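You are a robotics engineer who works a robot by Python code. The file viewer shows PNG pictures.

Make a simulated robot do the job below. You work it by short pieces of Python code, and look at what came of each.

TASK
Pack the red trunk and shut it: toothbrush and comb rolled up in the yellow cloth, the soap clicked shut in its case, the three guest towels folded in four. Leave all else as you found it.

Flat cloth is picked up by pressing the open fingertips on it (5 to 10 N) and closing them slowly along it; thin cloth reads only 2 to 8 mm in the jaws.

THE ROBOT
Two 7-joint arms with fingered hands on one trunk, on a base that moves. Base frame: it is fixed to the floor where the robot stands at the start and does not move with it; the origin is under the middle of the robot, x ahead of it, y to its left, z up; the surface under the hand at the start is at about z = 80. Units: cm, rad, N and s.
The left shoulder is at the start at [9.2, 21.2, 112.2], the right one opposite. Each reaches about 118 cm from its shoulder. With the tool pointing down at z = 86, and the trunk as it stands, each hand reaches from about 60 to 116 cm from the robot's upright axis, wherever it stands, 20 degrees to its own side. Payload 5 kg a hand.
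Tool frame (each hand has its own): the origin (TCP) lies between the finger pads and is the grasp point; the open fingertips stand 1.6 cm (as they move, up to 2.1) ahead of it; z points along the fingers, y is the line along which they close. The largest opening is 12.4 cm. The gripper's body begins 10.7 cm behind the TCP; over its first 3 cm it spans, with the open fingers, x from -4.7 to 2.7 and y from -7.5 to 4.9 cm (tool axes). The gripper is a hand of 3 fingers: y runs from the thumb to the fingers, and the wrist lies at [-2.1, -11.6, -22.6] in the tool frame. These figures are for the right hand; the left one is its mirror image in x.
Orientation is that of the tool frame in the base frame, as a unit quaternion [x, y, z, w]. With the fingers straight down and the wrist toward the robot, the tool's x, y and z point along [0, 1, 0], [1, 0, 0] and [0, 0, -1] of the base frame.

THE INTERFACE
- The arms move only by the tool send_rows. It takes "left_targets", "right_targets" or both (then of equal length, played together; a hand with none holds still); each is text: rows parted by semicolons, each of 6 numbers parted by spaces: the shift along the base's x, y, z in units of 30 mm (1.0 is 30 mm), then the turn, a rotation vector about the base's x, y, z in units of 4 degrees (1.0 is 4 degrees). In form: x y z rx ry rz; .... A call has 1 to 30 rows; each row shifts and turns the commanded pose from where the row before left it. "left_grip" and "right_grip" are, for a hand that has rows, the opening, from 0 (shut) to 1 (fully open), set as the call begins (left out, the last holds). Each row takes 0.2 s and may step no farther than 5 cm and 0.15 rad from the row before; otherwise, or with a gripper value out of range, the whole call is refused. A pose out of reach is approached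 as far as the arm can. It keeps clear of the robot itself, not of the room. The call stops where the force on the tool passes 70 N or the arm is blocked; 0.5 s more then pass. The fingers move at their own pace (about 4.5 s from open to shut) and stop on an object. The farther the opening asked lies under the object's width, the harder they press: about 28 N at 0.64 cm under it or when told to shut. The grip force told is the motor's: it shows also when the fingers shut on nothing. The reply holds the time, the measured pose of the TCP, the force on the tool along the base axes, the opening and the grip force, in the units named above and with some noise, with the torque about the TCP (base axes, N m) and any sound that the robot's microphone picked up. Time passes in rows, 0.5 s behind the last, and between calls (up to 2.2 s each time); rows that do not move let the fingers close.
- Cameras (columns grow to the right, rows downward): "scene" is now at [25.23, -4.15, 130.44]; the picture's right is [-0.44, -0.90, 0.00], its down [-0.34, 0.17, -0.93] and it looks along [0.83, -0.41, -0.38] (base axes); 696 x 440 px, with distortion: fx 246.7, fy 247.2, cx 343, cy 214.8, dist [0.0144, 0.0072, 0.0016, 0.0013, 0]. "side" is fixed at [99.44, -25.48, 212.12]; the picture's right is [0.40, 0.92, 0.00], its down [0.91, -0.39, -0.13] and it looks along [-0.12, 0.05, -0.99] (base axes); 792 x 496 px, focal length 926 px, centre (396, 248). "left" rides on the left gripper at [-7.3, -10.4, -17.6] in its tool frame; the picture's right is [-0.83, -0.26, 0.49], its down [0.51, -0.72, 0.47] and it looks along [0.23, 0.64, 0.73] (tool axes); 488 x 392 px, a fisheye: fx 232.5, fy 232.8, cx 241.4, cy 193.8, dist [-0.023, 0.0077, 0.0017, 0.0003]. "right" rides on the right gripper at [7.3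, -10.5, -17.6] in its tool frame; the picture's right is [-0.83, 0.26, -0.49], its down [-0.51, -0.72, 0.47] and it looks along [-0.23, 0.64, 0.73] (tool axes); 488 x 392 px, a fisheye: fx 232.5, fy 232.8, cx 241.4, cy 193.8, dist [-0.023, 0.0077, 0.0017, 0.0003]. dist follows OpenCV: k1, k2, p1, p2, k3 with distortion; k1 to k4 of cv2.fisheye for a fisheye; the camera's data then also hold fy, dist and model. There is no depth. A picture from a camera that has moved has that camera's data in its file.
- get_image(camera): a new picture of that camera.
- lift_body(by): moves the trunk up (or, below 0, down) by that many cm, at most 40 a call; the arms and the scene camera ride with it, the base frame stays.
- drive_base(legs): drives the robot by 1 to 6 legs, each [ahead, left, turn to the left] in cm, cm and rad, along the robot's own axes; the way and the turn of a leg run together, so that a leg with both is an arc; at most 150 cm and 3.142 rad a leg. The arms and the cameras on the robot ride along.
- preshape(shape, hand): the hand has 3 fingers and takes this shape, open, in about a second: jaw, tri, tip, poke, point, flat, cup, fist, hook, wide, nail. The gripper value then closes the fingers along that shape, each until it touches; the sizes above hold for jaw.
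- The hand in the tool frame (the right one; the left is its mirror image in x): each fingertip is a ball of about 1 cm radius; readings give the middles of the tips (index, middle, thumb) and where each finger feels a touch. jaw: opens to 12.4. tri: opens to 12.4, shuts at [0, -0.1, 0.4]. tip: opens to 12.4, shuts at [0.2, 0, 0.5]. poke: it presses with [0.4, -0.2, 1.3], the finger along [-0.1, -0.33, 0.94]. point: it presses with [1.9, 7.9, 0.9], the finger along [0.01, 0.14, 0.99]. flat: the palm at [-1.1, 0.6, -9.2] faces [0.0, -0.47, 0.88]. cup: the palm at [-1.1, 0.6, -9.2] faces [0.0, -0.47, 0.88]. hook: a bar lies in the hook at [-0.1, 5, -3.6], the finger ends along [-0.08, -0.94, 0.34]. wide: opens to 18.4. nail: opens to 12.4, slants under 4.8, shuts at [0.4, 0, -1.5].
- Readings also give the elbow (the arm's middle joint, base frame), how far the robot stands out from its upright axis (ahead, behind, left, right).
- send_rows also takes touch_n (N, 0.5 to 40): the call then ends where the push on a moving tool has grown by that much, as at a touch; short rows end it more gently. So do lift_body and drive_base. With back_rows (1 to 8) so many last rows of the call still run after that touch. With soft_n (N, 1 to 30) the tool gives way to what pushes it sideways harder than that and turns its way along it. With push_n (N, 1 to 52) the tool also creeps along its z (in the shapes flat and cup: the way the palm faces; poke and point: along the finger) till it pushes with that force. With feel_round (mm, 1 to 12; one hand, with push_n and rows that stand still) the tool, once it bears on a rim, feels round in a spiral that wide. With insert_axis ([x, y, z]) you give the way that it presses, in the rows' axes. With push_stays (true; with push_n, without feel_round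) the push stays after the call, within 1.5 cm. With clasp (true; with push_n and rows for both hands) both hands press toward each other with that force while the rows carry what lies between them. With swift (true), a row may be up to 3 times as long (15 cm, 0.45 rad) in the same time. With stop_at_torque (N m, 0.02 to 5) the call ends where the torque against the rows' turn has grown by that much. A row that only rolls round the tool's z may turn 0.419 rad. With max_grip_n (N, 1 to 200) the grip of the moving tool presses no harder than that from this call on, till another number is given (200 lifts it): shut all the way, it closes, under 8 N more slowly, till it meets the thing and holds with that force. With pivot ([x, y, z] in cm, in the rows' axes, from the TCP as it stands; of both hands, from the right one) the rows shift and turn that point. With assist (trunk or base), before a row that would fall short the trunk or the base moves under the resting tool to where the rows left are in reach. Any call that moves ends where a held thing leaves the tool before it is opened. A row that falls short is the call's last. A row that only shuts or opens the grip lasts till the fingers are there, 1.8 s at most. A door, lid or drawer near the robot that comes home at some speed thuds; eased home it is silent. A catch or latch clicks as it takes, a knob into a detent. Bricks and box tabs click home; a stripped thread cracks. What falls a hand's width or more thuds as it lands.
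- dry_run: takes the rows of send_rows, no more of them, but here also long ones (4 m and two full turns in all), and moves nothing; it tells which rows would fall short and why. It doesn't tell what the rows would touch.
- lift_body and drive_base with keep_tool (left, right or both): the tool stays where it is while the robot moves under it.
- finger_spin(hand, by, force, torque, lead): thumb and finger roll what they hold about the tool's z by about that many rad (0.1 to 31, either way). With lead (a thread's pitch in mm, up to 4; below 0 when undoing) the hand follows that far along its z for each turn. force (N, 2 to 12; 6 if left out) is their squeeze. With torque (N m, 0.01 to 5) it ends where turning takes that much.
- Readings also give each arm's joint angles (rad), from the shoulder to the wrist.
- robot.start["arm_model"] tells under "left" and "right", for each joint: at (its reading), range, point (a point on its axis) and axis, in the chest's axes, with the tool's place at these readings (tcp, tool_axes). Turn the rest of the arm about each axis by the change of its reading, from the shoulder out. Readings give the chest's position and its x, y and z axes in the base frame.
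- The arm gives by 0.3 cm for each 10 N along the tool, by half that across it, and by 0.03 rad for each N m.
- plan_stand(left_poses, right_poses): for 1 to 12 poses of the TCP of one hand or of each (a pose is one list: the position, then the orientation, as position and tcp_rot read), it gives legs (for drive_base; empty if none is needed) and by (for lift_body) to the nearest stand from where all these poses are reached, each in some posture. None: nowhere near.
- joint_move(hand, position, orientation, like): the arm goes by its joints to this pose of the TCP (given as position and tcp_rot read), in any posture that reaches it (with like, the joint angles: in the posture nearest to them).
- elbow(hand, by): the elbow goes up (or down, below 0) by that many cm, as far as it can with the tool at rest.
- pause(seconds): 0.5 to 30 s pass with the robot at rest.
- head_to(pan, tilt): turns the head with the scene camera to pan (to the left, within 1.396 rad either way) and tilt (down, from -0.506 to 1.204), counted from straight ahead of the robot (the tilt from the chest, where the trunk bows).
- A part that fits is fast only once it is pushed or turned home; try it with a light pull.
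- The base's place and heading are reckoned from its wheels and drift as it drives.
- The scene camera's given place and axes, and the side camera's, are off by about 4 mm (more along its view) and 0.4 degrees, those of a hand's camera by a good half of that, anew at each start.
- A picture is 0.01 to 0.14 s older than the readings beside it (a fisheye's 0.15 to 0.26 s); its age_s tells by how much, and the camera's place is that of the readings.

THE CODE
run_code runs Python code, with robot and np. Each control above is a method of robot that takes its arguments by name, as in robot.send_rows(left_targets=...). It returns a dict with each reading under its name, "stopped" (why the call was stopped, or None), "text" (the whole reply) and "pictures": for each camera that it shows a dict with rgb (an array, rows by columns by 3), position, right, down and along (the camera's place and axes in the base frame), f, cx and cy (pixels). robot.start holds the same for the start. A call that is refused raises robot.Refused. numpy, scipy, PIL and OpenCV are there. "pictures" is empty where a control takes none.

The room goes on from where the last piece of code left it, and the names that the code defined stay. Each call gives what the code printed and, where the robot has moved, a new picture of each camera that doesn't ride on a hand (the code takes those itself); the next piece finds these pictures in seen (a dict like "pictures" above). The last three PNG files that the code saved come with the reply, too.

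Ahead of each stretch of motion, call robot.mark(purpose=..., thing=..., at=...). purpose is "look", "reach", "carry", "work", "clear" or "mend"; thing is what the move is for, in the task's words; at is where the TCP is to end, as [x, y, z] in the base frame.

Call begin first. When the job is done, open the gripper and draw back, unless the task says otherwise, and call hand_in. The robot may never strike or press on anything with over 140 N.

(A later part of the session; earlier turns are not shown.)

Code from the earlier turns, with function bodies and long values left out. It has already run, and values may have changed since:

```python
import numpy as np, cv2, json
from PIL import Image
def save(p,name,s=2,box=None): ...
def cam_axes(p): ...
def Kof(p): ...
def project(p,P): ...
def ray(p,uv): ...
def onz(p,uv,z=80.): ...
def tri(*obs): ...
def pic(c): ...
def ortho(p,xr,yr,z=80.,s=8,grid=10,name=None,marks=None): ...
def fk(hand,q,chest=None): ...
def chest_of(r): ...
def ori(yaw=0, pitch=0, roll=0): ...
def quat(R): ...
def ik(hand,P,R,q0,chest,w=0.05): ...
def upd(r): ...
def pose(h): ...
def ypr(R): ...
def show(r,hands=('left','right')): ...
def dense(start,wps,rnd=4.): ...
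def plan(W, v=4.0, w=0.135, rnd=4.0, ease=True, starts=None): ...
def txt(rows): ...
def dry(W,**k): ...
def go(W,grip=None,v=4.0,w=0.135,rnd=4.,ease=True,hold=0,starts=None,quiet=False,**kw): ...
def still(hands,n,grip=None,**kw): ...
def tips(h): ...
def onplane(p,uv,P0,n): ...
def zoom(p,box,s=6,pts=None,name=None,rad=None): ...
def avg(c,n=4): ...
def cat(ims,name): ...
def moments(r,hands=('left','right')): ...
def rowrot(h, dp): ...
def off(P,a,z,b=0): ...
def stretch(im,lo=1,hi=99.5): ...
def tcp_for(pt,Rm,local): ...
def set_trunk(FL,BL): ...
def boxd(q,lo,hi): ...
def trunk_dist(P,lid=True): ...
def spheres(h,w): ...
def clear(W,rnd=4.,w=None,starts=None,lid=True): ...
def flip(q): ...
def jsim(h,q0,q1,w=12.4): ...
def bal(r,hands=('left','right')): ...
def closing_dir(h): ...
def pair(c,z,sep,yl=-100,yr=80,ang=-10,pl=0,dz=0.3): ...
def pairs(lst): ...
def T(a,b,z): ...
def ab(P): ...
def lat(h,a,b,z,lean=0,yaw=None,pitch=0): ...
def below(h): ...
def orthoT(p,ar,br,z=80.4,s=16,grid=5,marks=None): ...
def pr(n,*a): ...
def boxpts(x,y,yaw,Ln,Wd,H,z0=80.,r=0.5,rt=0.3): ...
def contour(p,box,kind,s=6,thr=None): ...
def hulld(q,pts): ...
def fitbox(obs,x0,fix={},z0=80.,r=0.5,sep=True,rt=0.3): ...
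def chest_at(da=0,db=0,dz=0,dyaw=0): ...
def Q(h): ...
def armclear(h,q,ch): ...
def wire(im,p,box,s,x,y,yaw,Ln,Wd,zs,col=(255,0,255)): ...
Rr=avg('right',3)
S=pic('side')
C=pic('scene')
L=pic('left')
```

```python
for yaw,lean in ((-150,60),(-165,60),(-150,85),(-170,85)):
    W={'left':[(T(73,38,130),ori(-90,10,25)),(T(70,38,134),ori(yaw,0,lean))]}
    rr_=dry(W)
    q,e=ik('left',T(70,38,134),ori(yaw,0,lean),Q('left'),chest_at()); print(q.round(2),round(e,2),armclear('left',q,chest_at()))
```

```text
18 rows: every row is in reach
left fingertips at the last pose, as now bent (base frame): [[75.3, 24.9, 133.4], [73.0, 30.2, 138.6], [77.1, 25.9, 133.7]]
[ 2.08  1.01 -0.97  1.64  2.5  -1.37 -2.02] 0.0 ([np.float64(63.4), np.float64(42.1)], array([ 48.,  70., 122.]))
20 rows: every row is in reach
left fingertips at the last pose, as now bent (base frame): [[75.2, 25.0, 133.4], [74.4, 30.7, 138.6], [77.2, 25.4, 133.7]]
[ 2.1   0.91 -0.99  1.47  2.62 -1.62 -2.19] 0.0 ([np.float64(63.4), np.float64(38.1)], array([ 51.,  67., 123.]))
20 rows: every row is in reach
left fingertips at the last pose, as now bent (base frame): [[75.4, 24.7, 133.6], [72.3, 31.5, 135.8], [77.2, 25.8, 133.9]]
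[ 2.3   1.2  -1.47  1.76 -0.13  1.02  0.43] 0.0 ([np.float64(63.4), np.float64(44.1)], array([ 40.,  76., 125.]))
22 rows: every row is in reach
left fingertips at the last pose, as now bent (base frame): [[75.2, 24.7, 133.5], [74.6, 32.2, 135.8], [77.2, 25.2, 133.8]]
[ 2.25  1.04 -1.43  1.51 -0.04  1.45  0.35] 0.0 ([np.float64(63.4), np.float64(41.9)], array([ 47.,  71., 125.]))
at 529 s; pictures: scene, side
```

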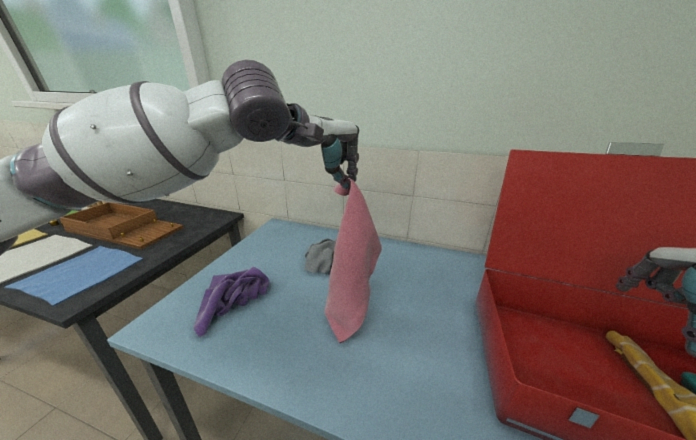

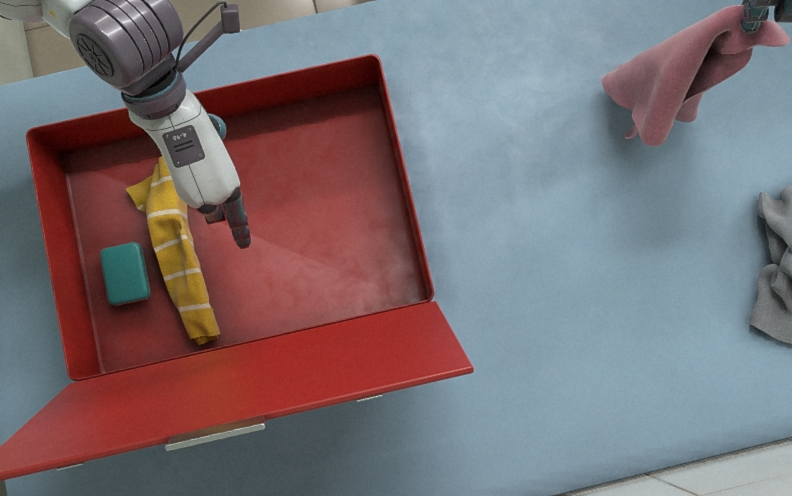

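```python
W={'left':[(T(73,38,130),ori(-90,10,25)),(T(70,40,134),ori(-160,0,70))],'right':[(T(73,-8,108),ori(-8,0,35)),(T(70,14,109),ori(-10,0,75))]}
print(clear(W,w=8)); rr_=dry(W)
q,e=ik('right',T(70,14,109),ori(-10,0,75),Q('right'),chest_at()); print(q.round(2),round(e,2),armclear('right',q,chest_at()))
```

```text
{'left': (39.7, 3, 0.04), 'right': (13.0, 6, 0.0)}
20 rows: every row is in reach
left fingertips at the last pose, as now bent (base frame): [[75.6, 26.8, 133.4], [74.0, 33.3, 137.5], [77.6, 27.5, 133.7]]
right fingertips at the last pose, as now bent (base frame): [[78.4, 0.6, 109.0], [70.0, -4.1, 109.2], [64.3, 3.0, 109.0]]
[ 1.49  1.07 -1.05  2.17  0.95 -0.37  1.8 ] 0.0 ([np.float64(23.4), np.float64(13.0)], array([ 25., -50., 108.]))
at 529 s; pictures: scene, side
```

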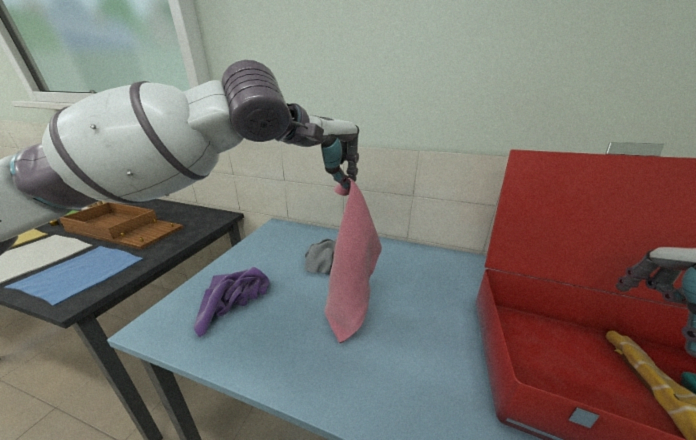

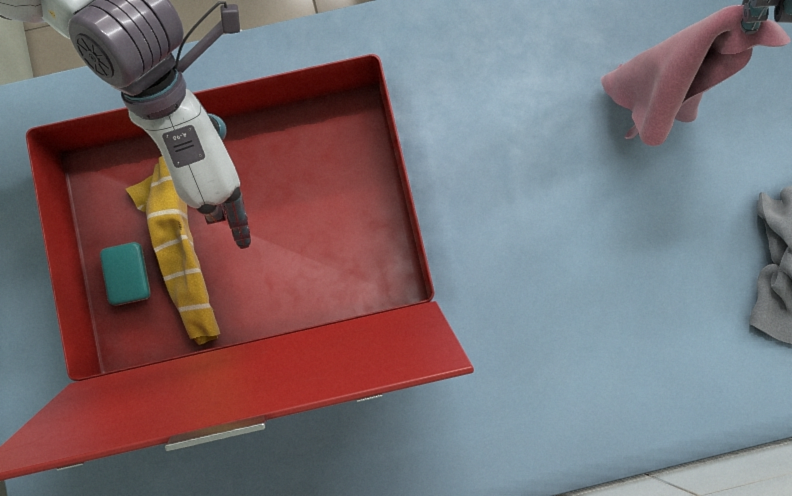

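```python
robot.mark(purpose='reach',thing='pink towel',at=list(T(70,14,109)))
r=go(W,grip={'right':6},v=3.5,w=0.12,hold=3)
def snap(boxC=(280,100,430,350),sC=3.5):
    global S,C,L,Rr
    S=pic('side'); C=pic('scene'); L=pic('left'); Rr=pic('right')
    cat([cv2.resize(L['rgb'],None,fx=1.8,fy=1.8),cv2.resize(Rr['rgb'],None,fx=1.8,fy=1.8)],'b.png')
    zoom(C,boxC,sC,name='a.png')
snap()
```

```text
t 534.6 stopped: None
  left [75.87, 27.25, 133.95] ypr [-160.1   -0.2   69.7] F [-0.3, -0.2, -1.0] w 0.0 gf 19.9 elb [49.89, 67.51, 115.79]
  right [71.35, 1.58, 109.03] ypr [-9.8  0.  74.5] F [0.7, -1.0, 0.2] w 5.97 gf 0.1 elb [25.79, -50.8, 112.8]
  > left_mean force: [-0.47, -0.23, -0.67]
  > right_mean force: [0.76, -1.0, 0.37]
  > left joints allow a turn about the tool's z of: [1.222, -2.094]
  > right joints allow a turn about the tool's z of: [2.793, -6.283]
at 535 s; pictures: scene, side, b.png, a.png
```

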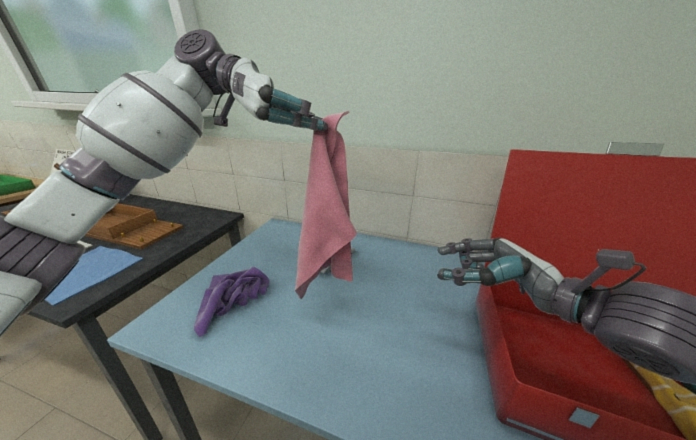

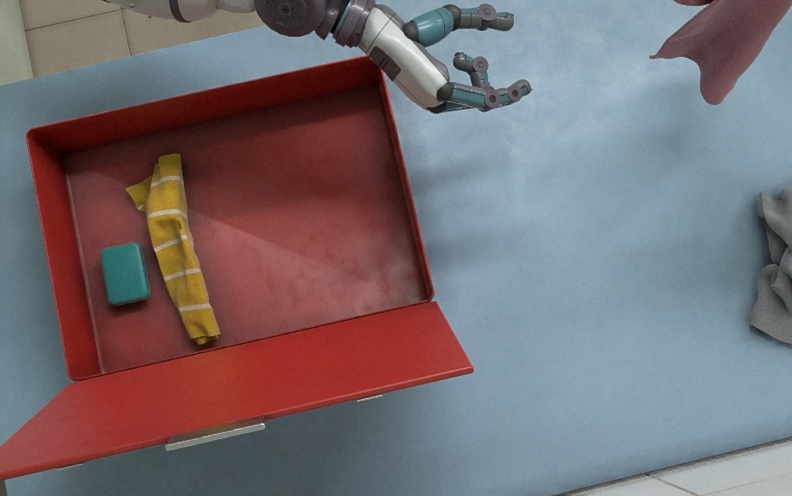

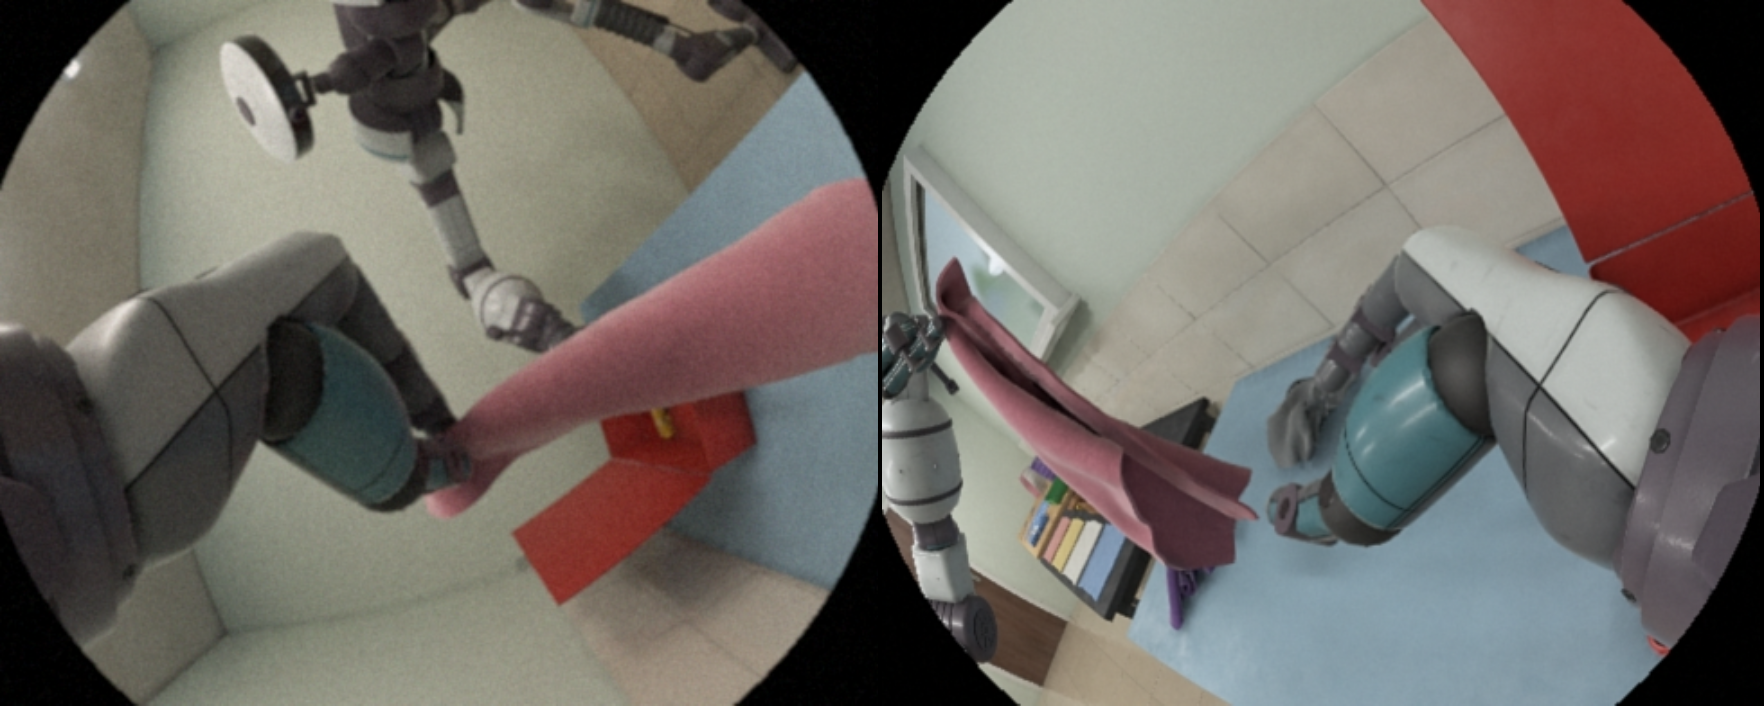

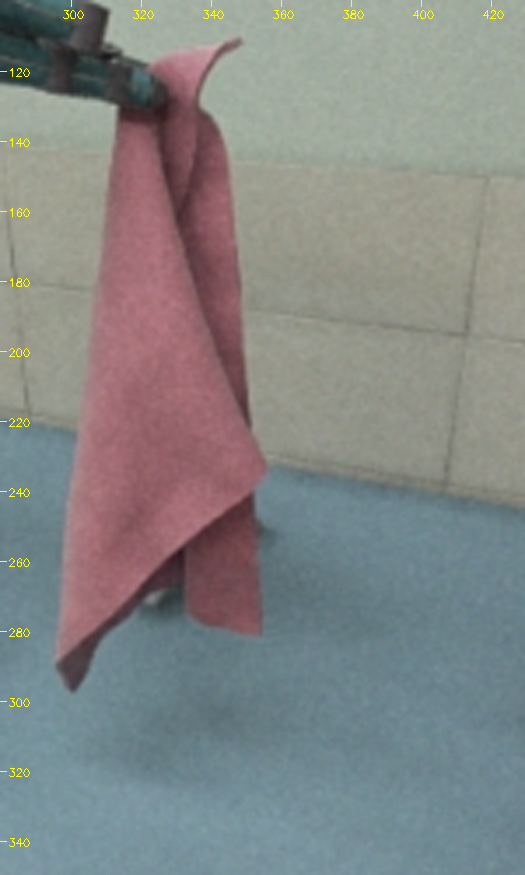

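```python
S=avg('side',3); C=avg('scene',3); Rr=avg('right',3)
zoom(Rr,(20,130,230,335),5,name='b.png')
cat([zoom(C,(285,195,370,305),8),zoom(S,(635,0,792,115),5.5)],'a.png')
```

```text
at 537 s; pictures: b.png, a.png
```

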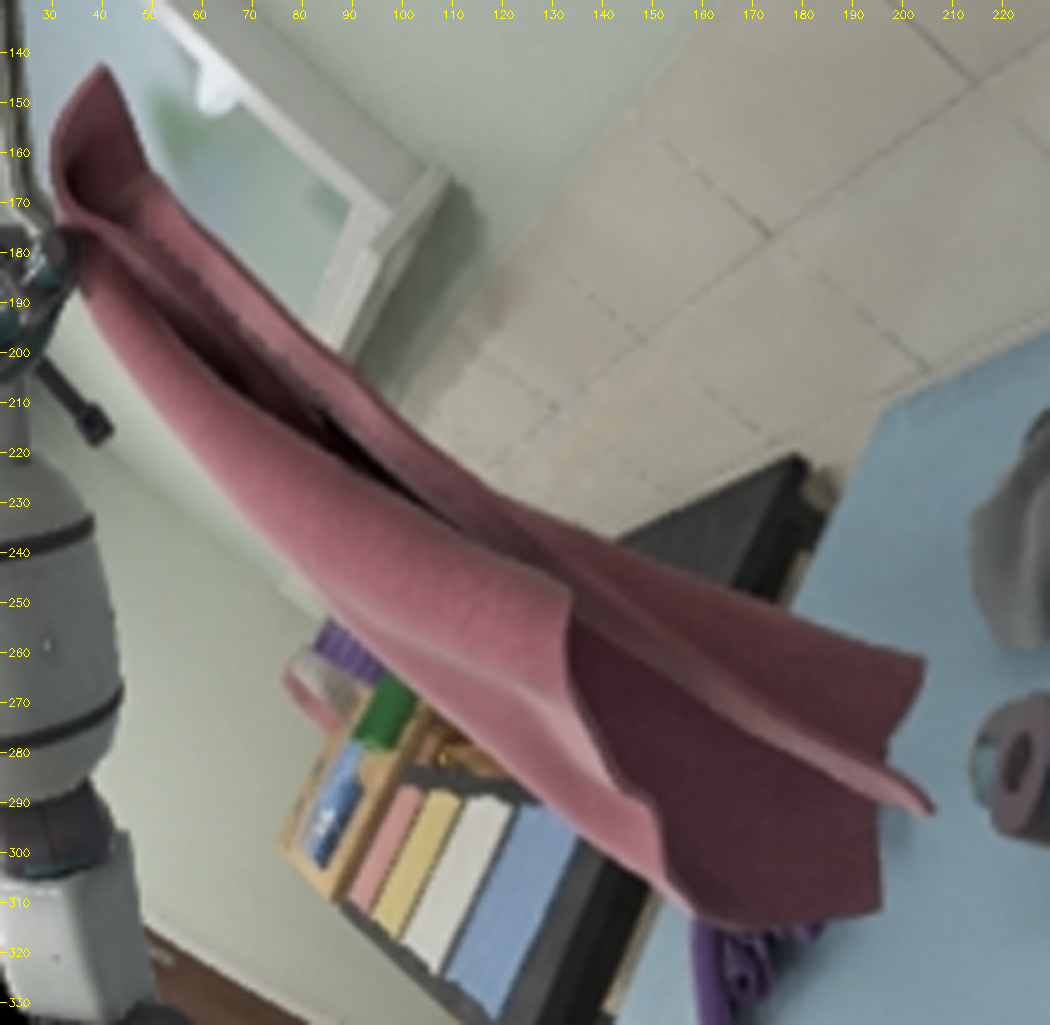

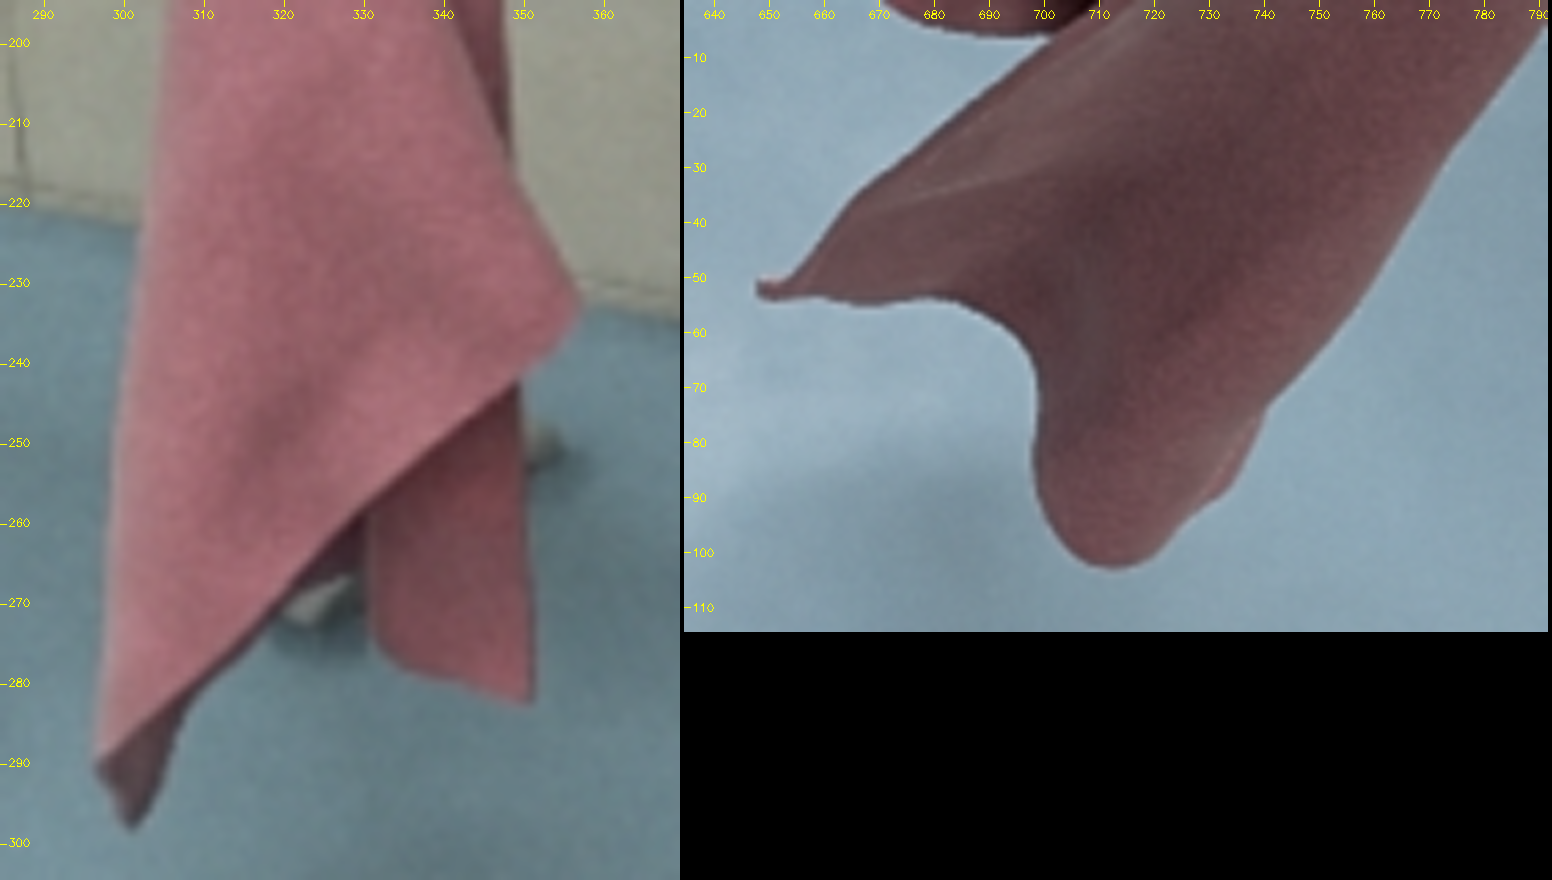

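```python
def trp(n,*a):
    x=tri(*a); P=x[0]; print(n,ab(P),round(P[2],1),x[1].round(2)); return P
P1=trp('C1',(Rr,(40,142.5)),(C,(347,111)))
PV=trp('V',(Rr,(133.5,248)),(C,(357,232)))
P4=trp('C4',(Rr,(206,291.5)),(C,(351.3,282.3)),(S,(648,52)))
P3=trp('C3',(Rr,(195.5,311.5)),(C,(301,298)))
PF=trp('far fold',(Rr,(204,261.5)),(S,(711,102)))
p=pose('left')[0]; print('tcp',ab(p),p[2],[round(float(np.linalg.norm(x-p)),1) for x in (P1,PV,P4,P3,PF)])
```

```text
C1 [73.8 35.9] 136.3 [0.15 0.15]
V [69.  31.9] 113.2 [0.5 0.5]
C4 [70.3 33.3] 97.7 [0.6  0.2  0.62]
C3 [67.9 46.6] 90.5 [0.12 0.12]
far fold [78.2 39.8] 96.7 [0.69 0.69]
tcp [70. 40.] 133.95 [6.1, 22.3, 36.8, 44.0, 38.1]
at 537 s; pictures: none, as the robot has not moved
```

```python
def curve3(pa,pts,pb,poly,bias=None):
    poly=np.array(poly,float); D=np.concatenate([np.linspace(a,b,40) for a,b in zip(poly[:-1],poly[1:])]); out=[]
    for q in pts:
        ra=np.ravel(ray(pa,q)); best=None
        for d in D:
            rb=np.ravel(ray(pb,d)); n=np.cross(ra,rb); e=(pb['position']-pa['position'])@n/np.linalg.norm(n)
            e2=abs(e-(bias or 0))
            if best is None or e2<best[0]: best=(e2,d,e)
        rb=np.ravel(ray(pb,best[1])); t=np.linalg.lstsq(np.c_[ra,-rb],pb['position']-pa['position'],rcond=None)[0]; P=pa['position']+ra*t[0]
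        out.append(P); print(q,best[1].round(0),round(best[2],2),ab(P),round(P[2],1))
    return np.array(out)
curve3(Rr,[(206,291.5)],C,[(351.3,282.3),(351.31,282.3)]); curve3(Rr,[(133.5,248)],C,[(357,232),(357.01,232)]); curve3(Rr,[(195.5,311.5)],C,[(301,298),(301.01,298)])
print('bottom edge'); curve3(Rr,[(133,256),(134.5,266),(139,277),(143,285),(150,291),(153,303),(160,312)],C,[(357,232),(355,236),(349,241.5),(330,258),(318,270),(296.5,290)],bias=None);
print('side edge'); curve3(Rr,[(125,244),(112,236),(100,229),(85,220),(70,210)],C,[(357,232),(349,217),(341,195),(329,160)]);
```

```text
(206, 291.5) [351. 282.] 0.41 [69.8 33.3] 98.4
(133.5, 248) [357. 232.] 0.99 [69.2 31.9] 113.6
(195.5, 311.5) [301. 298.] 0.24 [68.  46.6] 90.5
bottom edge
(133, 256) [357. 232.] 0.03 [68.1 31.7] 113.2
(134.5, 266) [353. 238.] -0.01 [67.1 32.3] 112.1
(139, 277) [344. 246.] 0.04 [66.3 34. ] 110.3
(143, 285) [336. 252.] 0.0 [65.8 35.5] 108.6
(150, 291) [329. 259.] -0.01 [65.8 37.3] 106.4
(153, 303) [319. 269.] 0.02 [64.4 39.2] 104.3
(160, 312) [308. 280.] -0.03 [63.7 41.8] 101.1
side edge
(125, 244) [351. 221.] 0.01 [69.4 33.4] 114.8
(112, 236) [347. 211.] -0.0 [69.5 34.4] 117.0
(100, 229) [343. 201.] 0.02 [69.4 35.2] 119.1
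(85, 220) [339. 188.] -0.05 [69.3 36.2] 121.9
(70, 210) [334. 173.] 0.05 [69.3 37.2] 124.9
at 537 s; pictures: none, as the robot has not moved
```

```python
robot.mark(purpose='reach',thing='pink towel',at=list(T(68.3,33.6,113.4)))
RG=ori(2,0,90)
r=go({'right':[(T(69.8,26,113.4),RG)]},grip={'right':3.6},v=3,hold=1)
R0=Rr; C=avg('scene',3); Rr=avg('right',3); S=avg('side',2)
cat([zoom(Rr,(130,150,310,340),4.5),zoom(C,(325,195,425,275),7)],'a.png')
```

```text
t 538.6 stopped: None
  right [73.16, 13.53, 113.44] ypr [ 1.8 -0.2 90.2] F [1.5, -1.4, 0.7] w 3.25 gf 0.0 elb [35.49, -44.5, 108.51]
  > right joints allow a turn about the tool's z of: [0.524, -6.283]
at 539 s; pictures: scene, side, a.png
```

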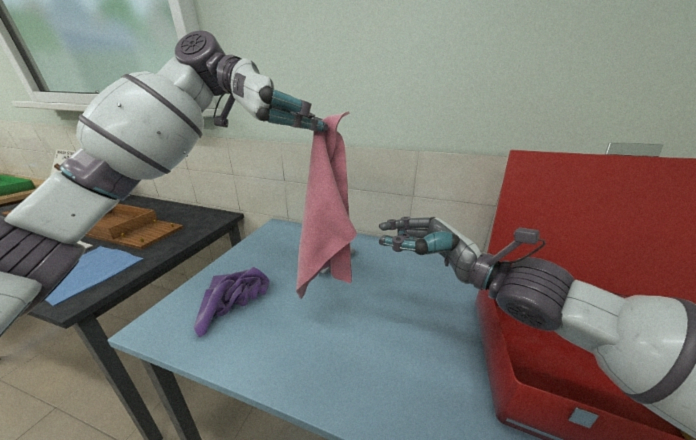

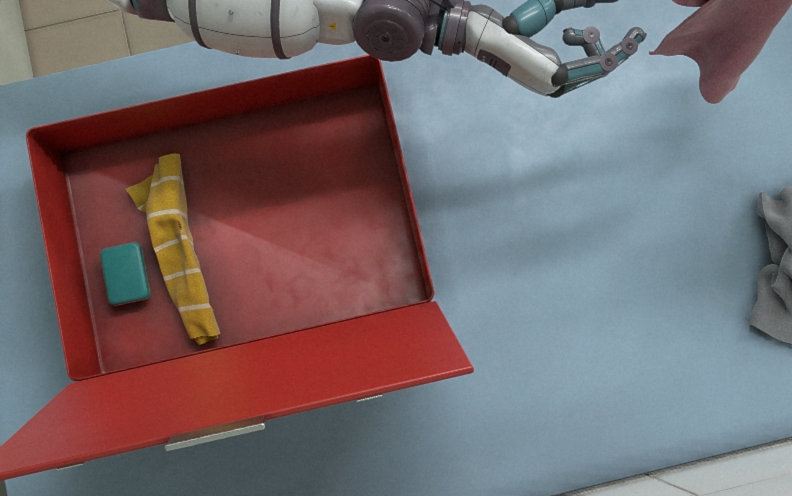

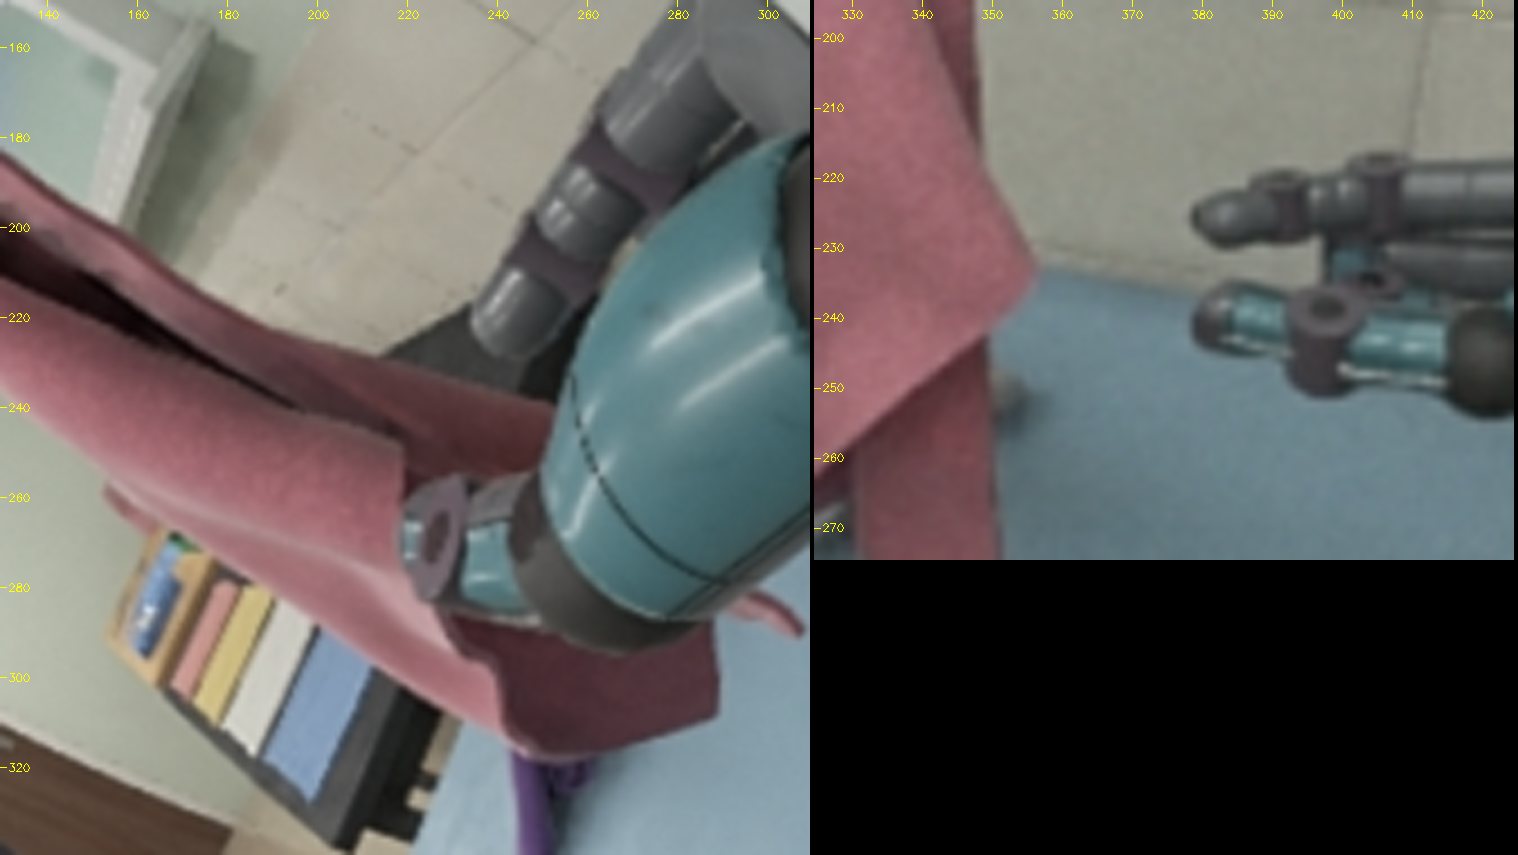

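```python
trp('V rr',(Rr,(219,247.5)),(R0,(133.5,248)))
trp('C3 rr',(Rr,(289,308.3)),(R0,(195.5,311.5)))
trp('C4 rr',(Rr,(308,290)),(R0,(206,291.5)))
trp('V rc',(Rr,(219,247.5)),(C,(357,232)))
t=tips('right'); print([ (ab(x),round(x[2],1)) for x in t]); print(project(C,np.array(t)))
print('bottom edge'); curve3(Rr,[(219,247.5),(219,252),(218.5,258),(218.5,268),(223,284),(232,295),(239,297)],C,[(357,232),(355,236),(349,241.5),(330,258),(318,270),(296.5,290)]);
print('side edge'); curve3(Rr,[(210,244.5),(200,242),(190,238.5),(170,230)],C,[(357,232),(349,217),(341,195),(329,160)]);
print('other edge'); curve3(Rr,[(190,229),(205,238),(230,256)],R0,[(75,205),(100,227),(135,252),(195,281)]);
```

```text
V rr [70.4 35.3] 112.8 [0.21 0.21]
C3 rr [68.1 47. ] 90.3 [0.1 0.1]
C4 rr [69.8 32.8] 98.6 [0.11 0.11]
V rc [69.5 32.1] 113.1 [0.56 0.56]
[(array([72.2, 27.1]), np.float64(113.6)), (array([70.3, 20.4]), np.float64(112.1)), (array([66.9, 25.8]), np.float64(113.4))]
[[382.684 225.43 ]
 [412.683 240.822]
 [383.865 239.142]]
bottom edge
(219, 247.5) [357. 232.] 1.13 [69.8 32.1] 113.6
(219, 252) [357. 232.] 0.71 [69.3 32. ] 113.4
(218.5, 258) [357. 232.] 0.2 [68.6 31.8] 113.2
(218.5, 268) [355. 235.] 0.0 [67.5 31.9] 112.7
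(223, 284) [346. 244.] -0.03 [66.2 33.6] 110.9
(232, 295) [334. 255.] -0.0 [65.6 36. ] 108.2
(239, 297) [329. 259.] -0.0 [65.9 37.3] 106.5
side edge
(210, 244.5) [352. 222.] -0.03 [69.9 33.5] 114.4
(200, 242) [349. 217.] -0.0 [69.8 34. ] 115.5
(190, 238.5) [347. 212.] -0.04 [69.7 34.4] 116.7
(170, 230) [343. 200.] -0.04 [69.6 35.4] 119.4
other edge
(190, 229) [114. 237.] -0.05 [114.7 194.7] 97.7
(205, 238) [128. 247.] 0.07 [ 98.9 138.9] 94.1
(230, 256) [144. 256.] -0.07 [71.2 39.1] 109.5
at 539 s; pictures: none, as the robot has not moved
```

```python
robot.mark(purpose='reach',thing='pink towel',at=list(T(70.2,34,99.7)))
RG=ori(-22,0,90); PGr=T(70.2,34.0,99.7)
W={'right':[(PGr-RG[:,2]*5.5,RG)]}
q,e=ik('right',PGr,RG,Q('right'),chest_at()); print(q.round(2),round(e,2),armclear('right',q,chest_at()),clear(W))
r=go(W,grip={'right':4.5},v=3,hold=1)
R1=Rr; C=avg('scene',3); Rr=avg('right',3); S=avg('side',2)
cat([zoom(Rr,(130,150,310,340),4.5),zoom(C,(315,240,415,320),7)],'a.png')
```

```text
[ 1.05  0.46 -0.91  2.06 -0.15 -0.56  2.39] 0.0 ([np.float64(18.8), np.float64(1.8)], array([ 30., -29.,  84.])) {'right': (6.0, 13, 0.8)}
t 540.6 stopped: None
  right [73.09, 16.09, 99.72] ypr [-22.    0.4  89.9] F [1.3, -0.1, 1.0] w 4.15 gf 0.1 elb [24.9, -30.17, 82.09]
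  > right joints allow a turn about the tool's z of: [2.094, -6.283]
at 541 s; pictures: scene, side, a.png
```

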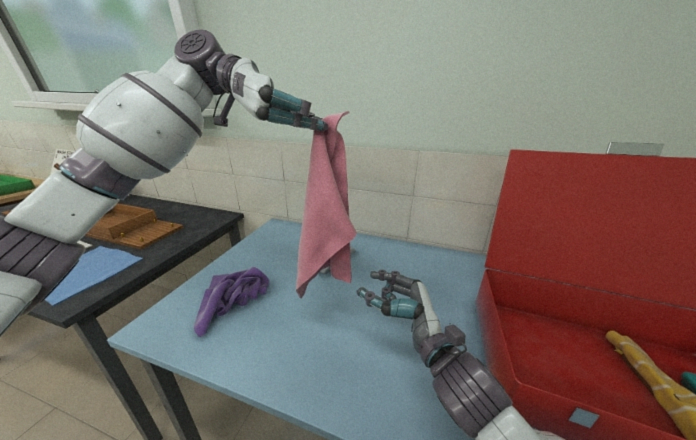

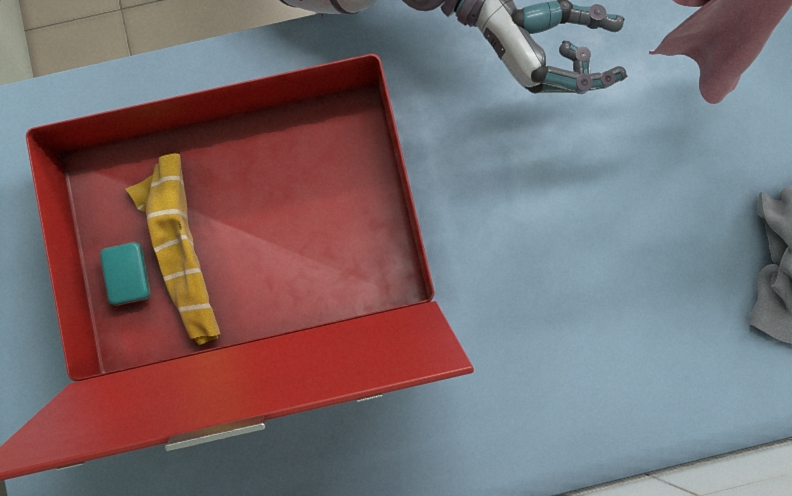

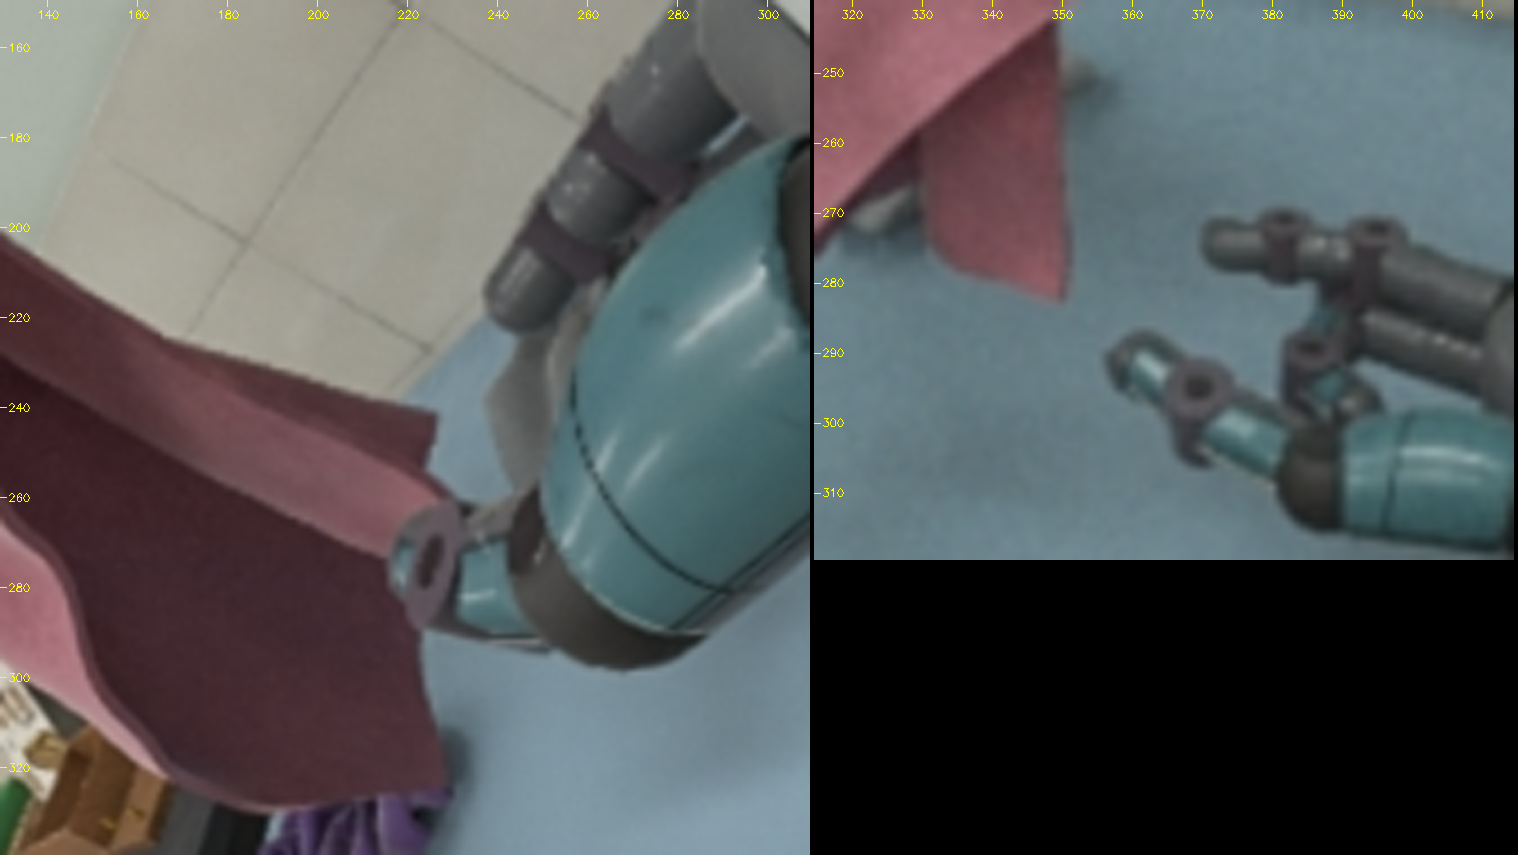

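```python
P4=trp('C4',(C,(350.3,282.5)),(S,(650,52)),(R1,(308,290)),(R0,(206,291.5)))
t=tips('right'); print([ (ab(x),round(x[2],1)) for x in t]); print(project(C,np.array(t)),project(S,np.array(t)))
im=zoom(Rr,(20,130,280,350),4,[T(69.8,32.9,98.5),T(70.3,34.45,99.9)]); Image.fromarray(np.clip((im/255.)**0.65*280,0,255).astype(np.uint8)).save('a.png')
zoom(S,(560,0,720,110),6,np.array(t),name='b.png',rad=1);
```

```text
C4 [70.3 33.6] 97.7 [0.23 0.66 0.2  0.48]
[(array([72.5, 28.5]), np.float64(99.8)), (array([67.5, 23.1]), np.float64(98.4)), (array([66.1, 29.7]), np.float64(99.8))]
[[373.467 273.742]
 [391.643 297.508]
 [361.55  290.224]] [[621.852  67.356]
 [568.78   43.401]
 [617.931  17.319]]
at 541 s; pictures: a.png, b.png
```

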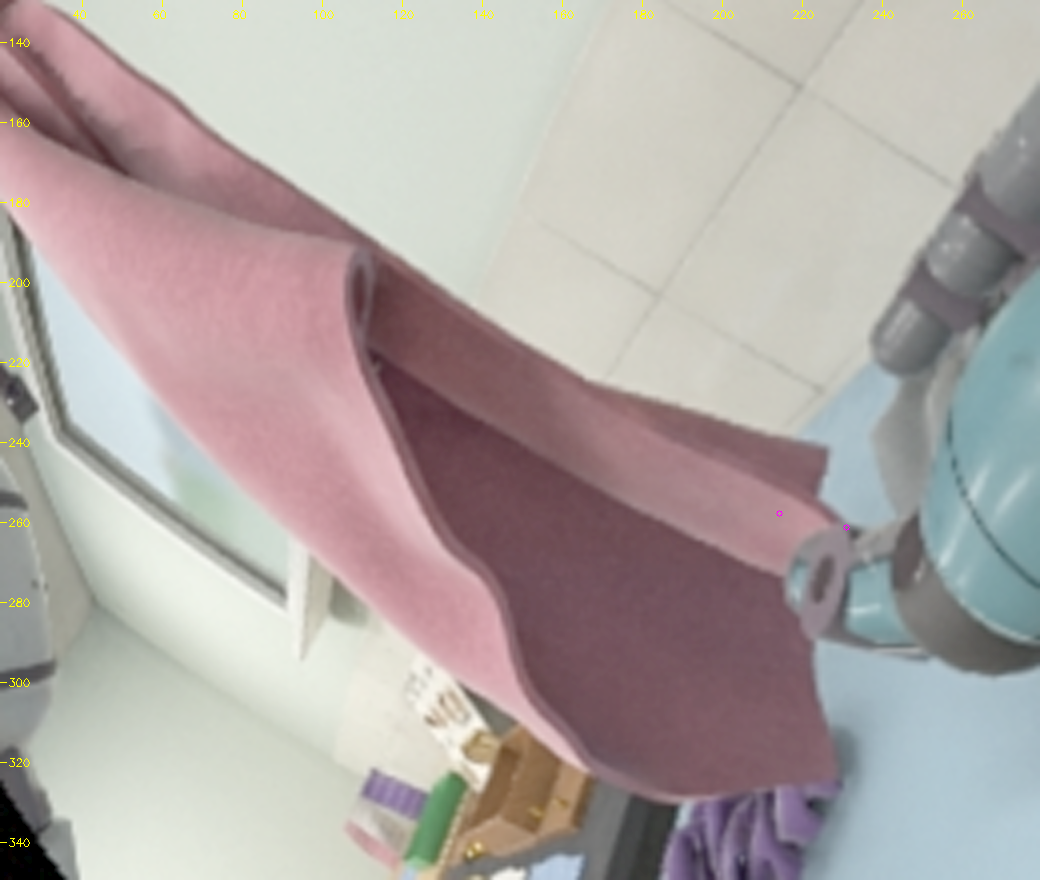

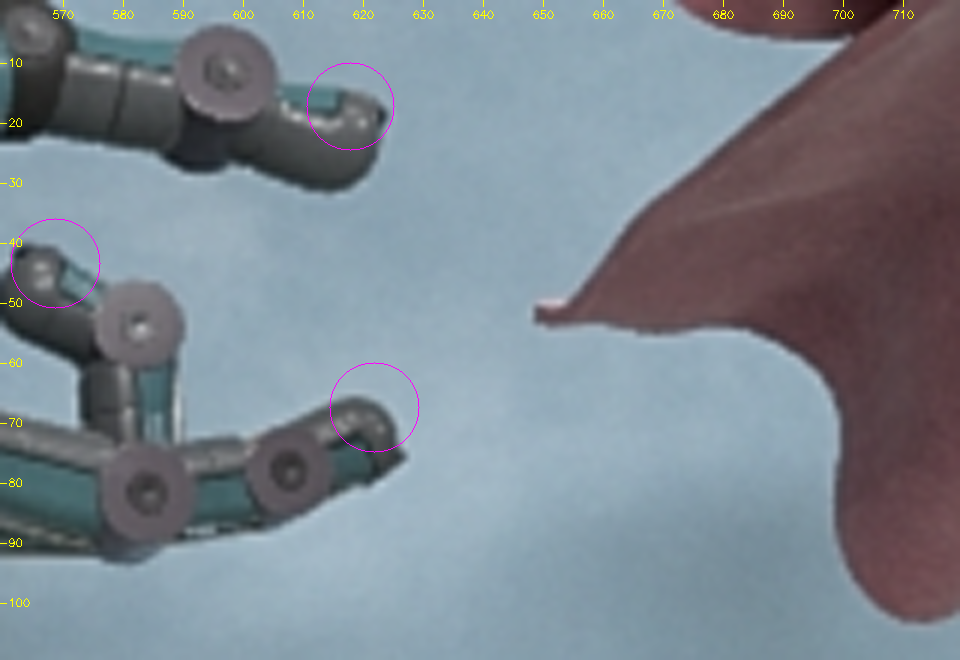

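```python
PGr=T(70.2,34.3,99.9)
r=go({'right':[(PGr,RG)]},v=2,quiet=True)
Rr=pic('right'); a=zoom(Rr,(160,170,310,330),4.5)
r=still(('right',),9,grip={'right':0},max_grip_n=20)
Rr=pic('right'); S=pic('side'); C=pic('scene')
cat([a,zoom(Rr,(160,170,310,330),4.5)],'a.png')
cat([zoom(S,(600,0,730,110),6),zoom(C,(315,240,415,320),7)],'b.png')
```

```text
t 546.0 stopped: None
  right [75.03, 21.69, 99.88] ypr [-22.1   0.   90.3] F [1.1, -0.1, 0.9] w 0.0 gf 20.3 elb [27.91, -24.78, 80.49]
  > left_mean force: [-0.75, -0.12, -0.75]
  > right_mean force: [1.08, -0.09, 0.89]
  > right joints allow a turn about the tool's z of: [2.269, -5.76]
at 546 s; pictures: scene, side, a.png, b.png
```

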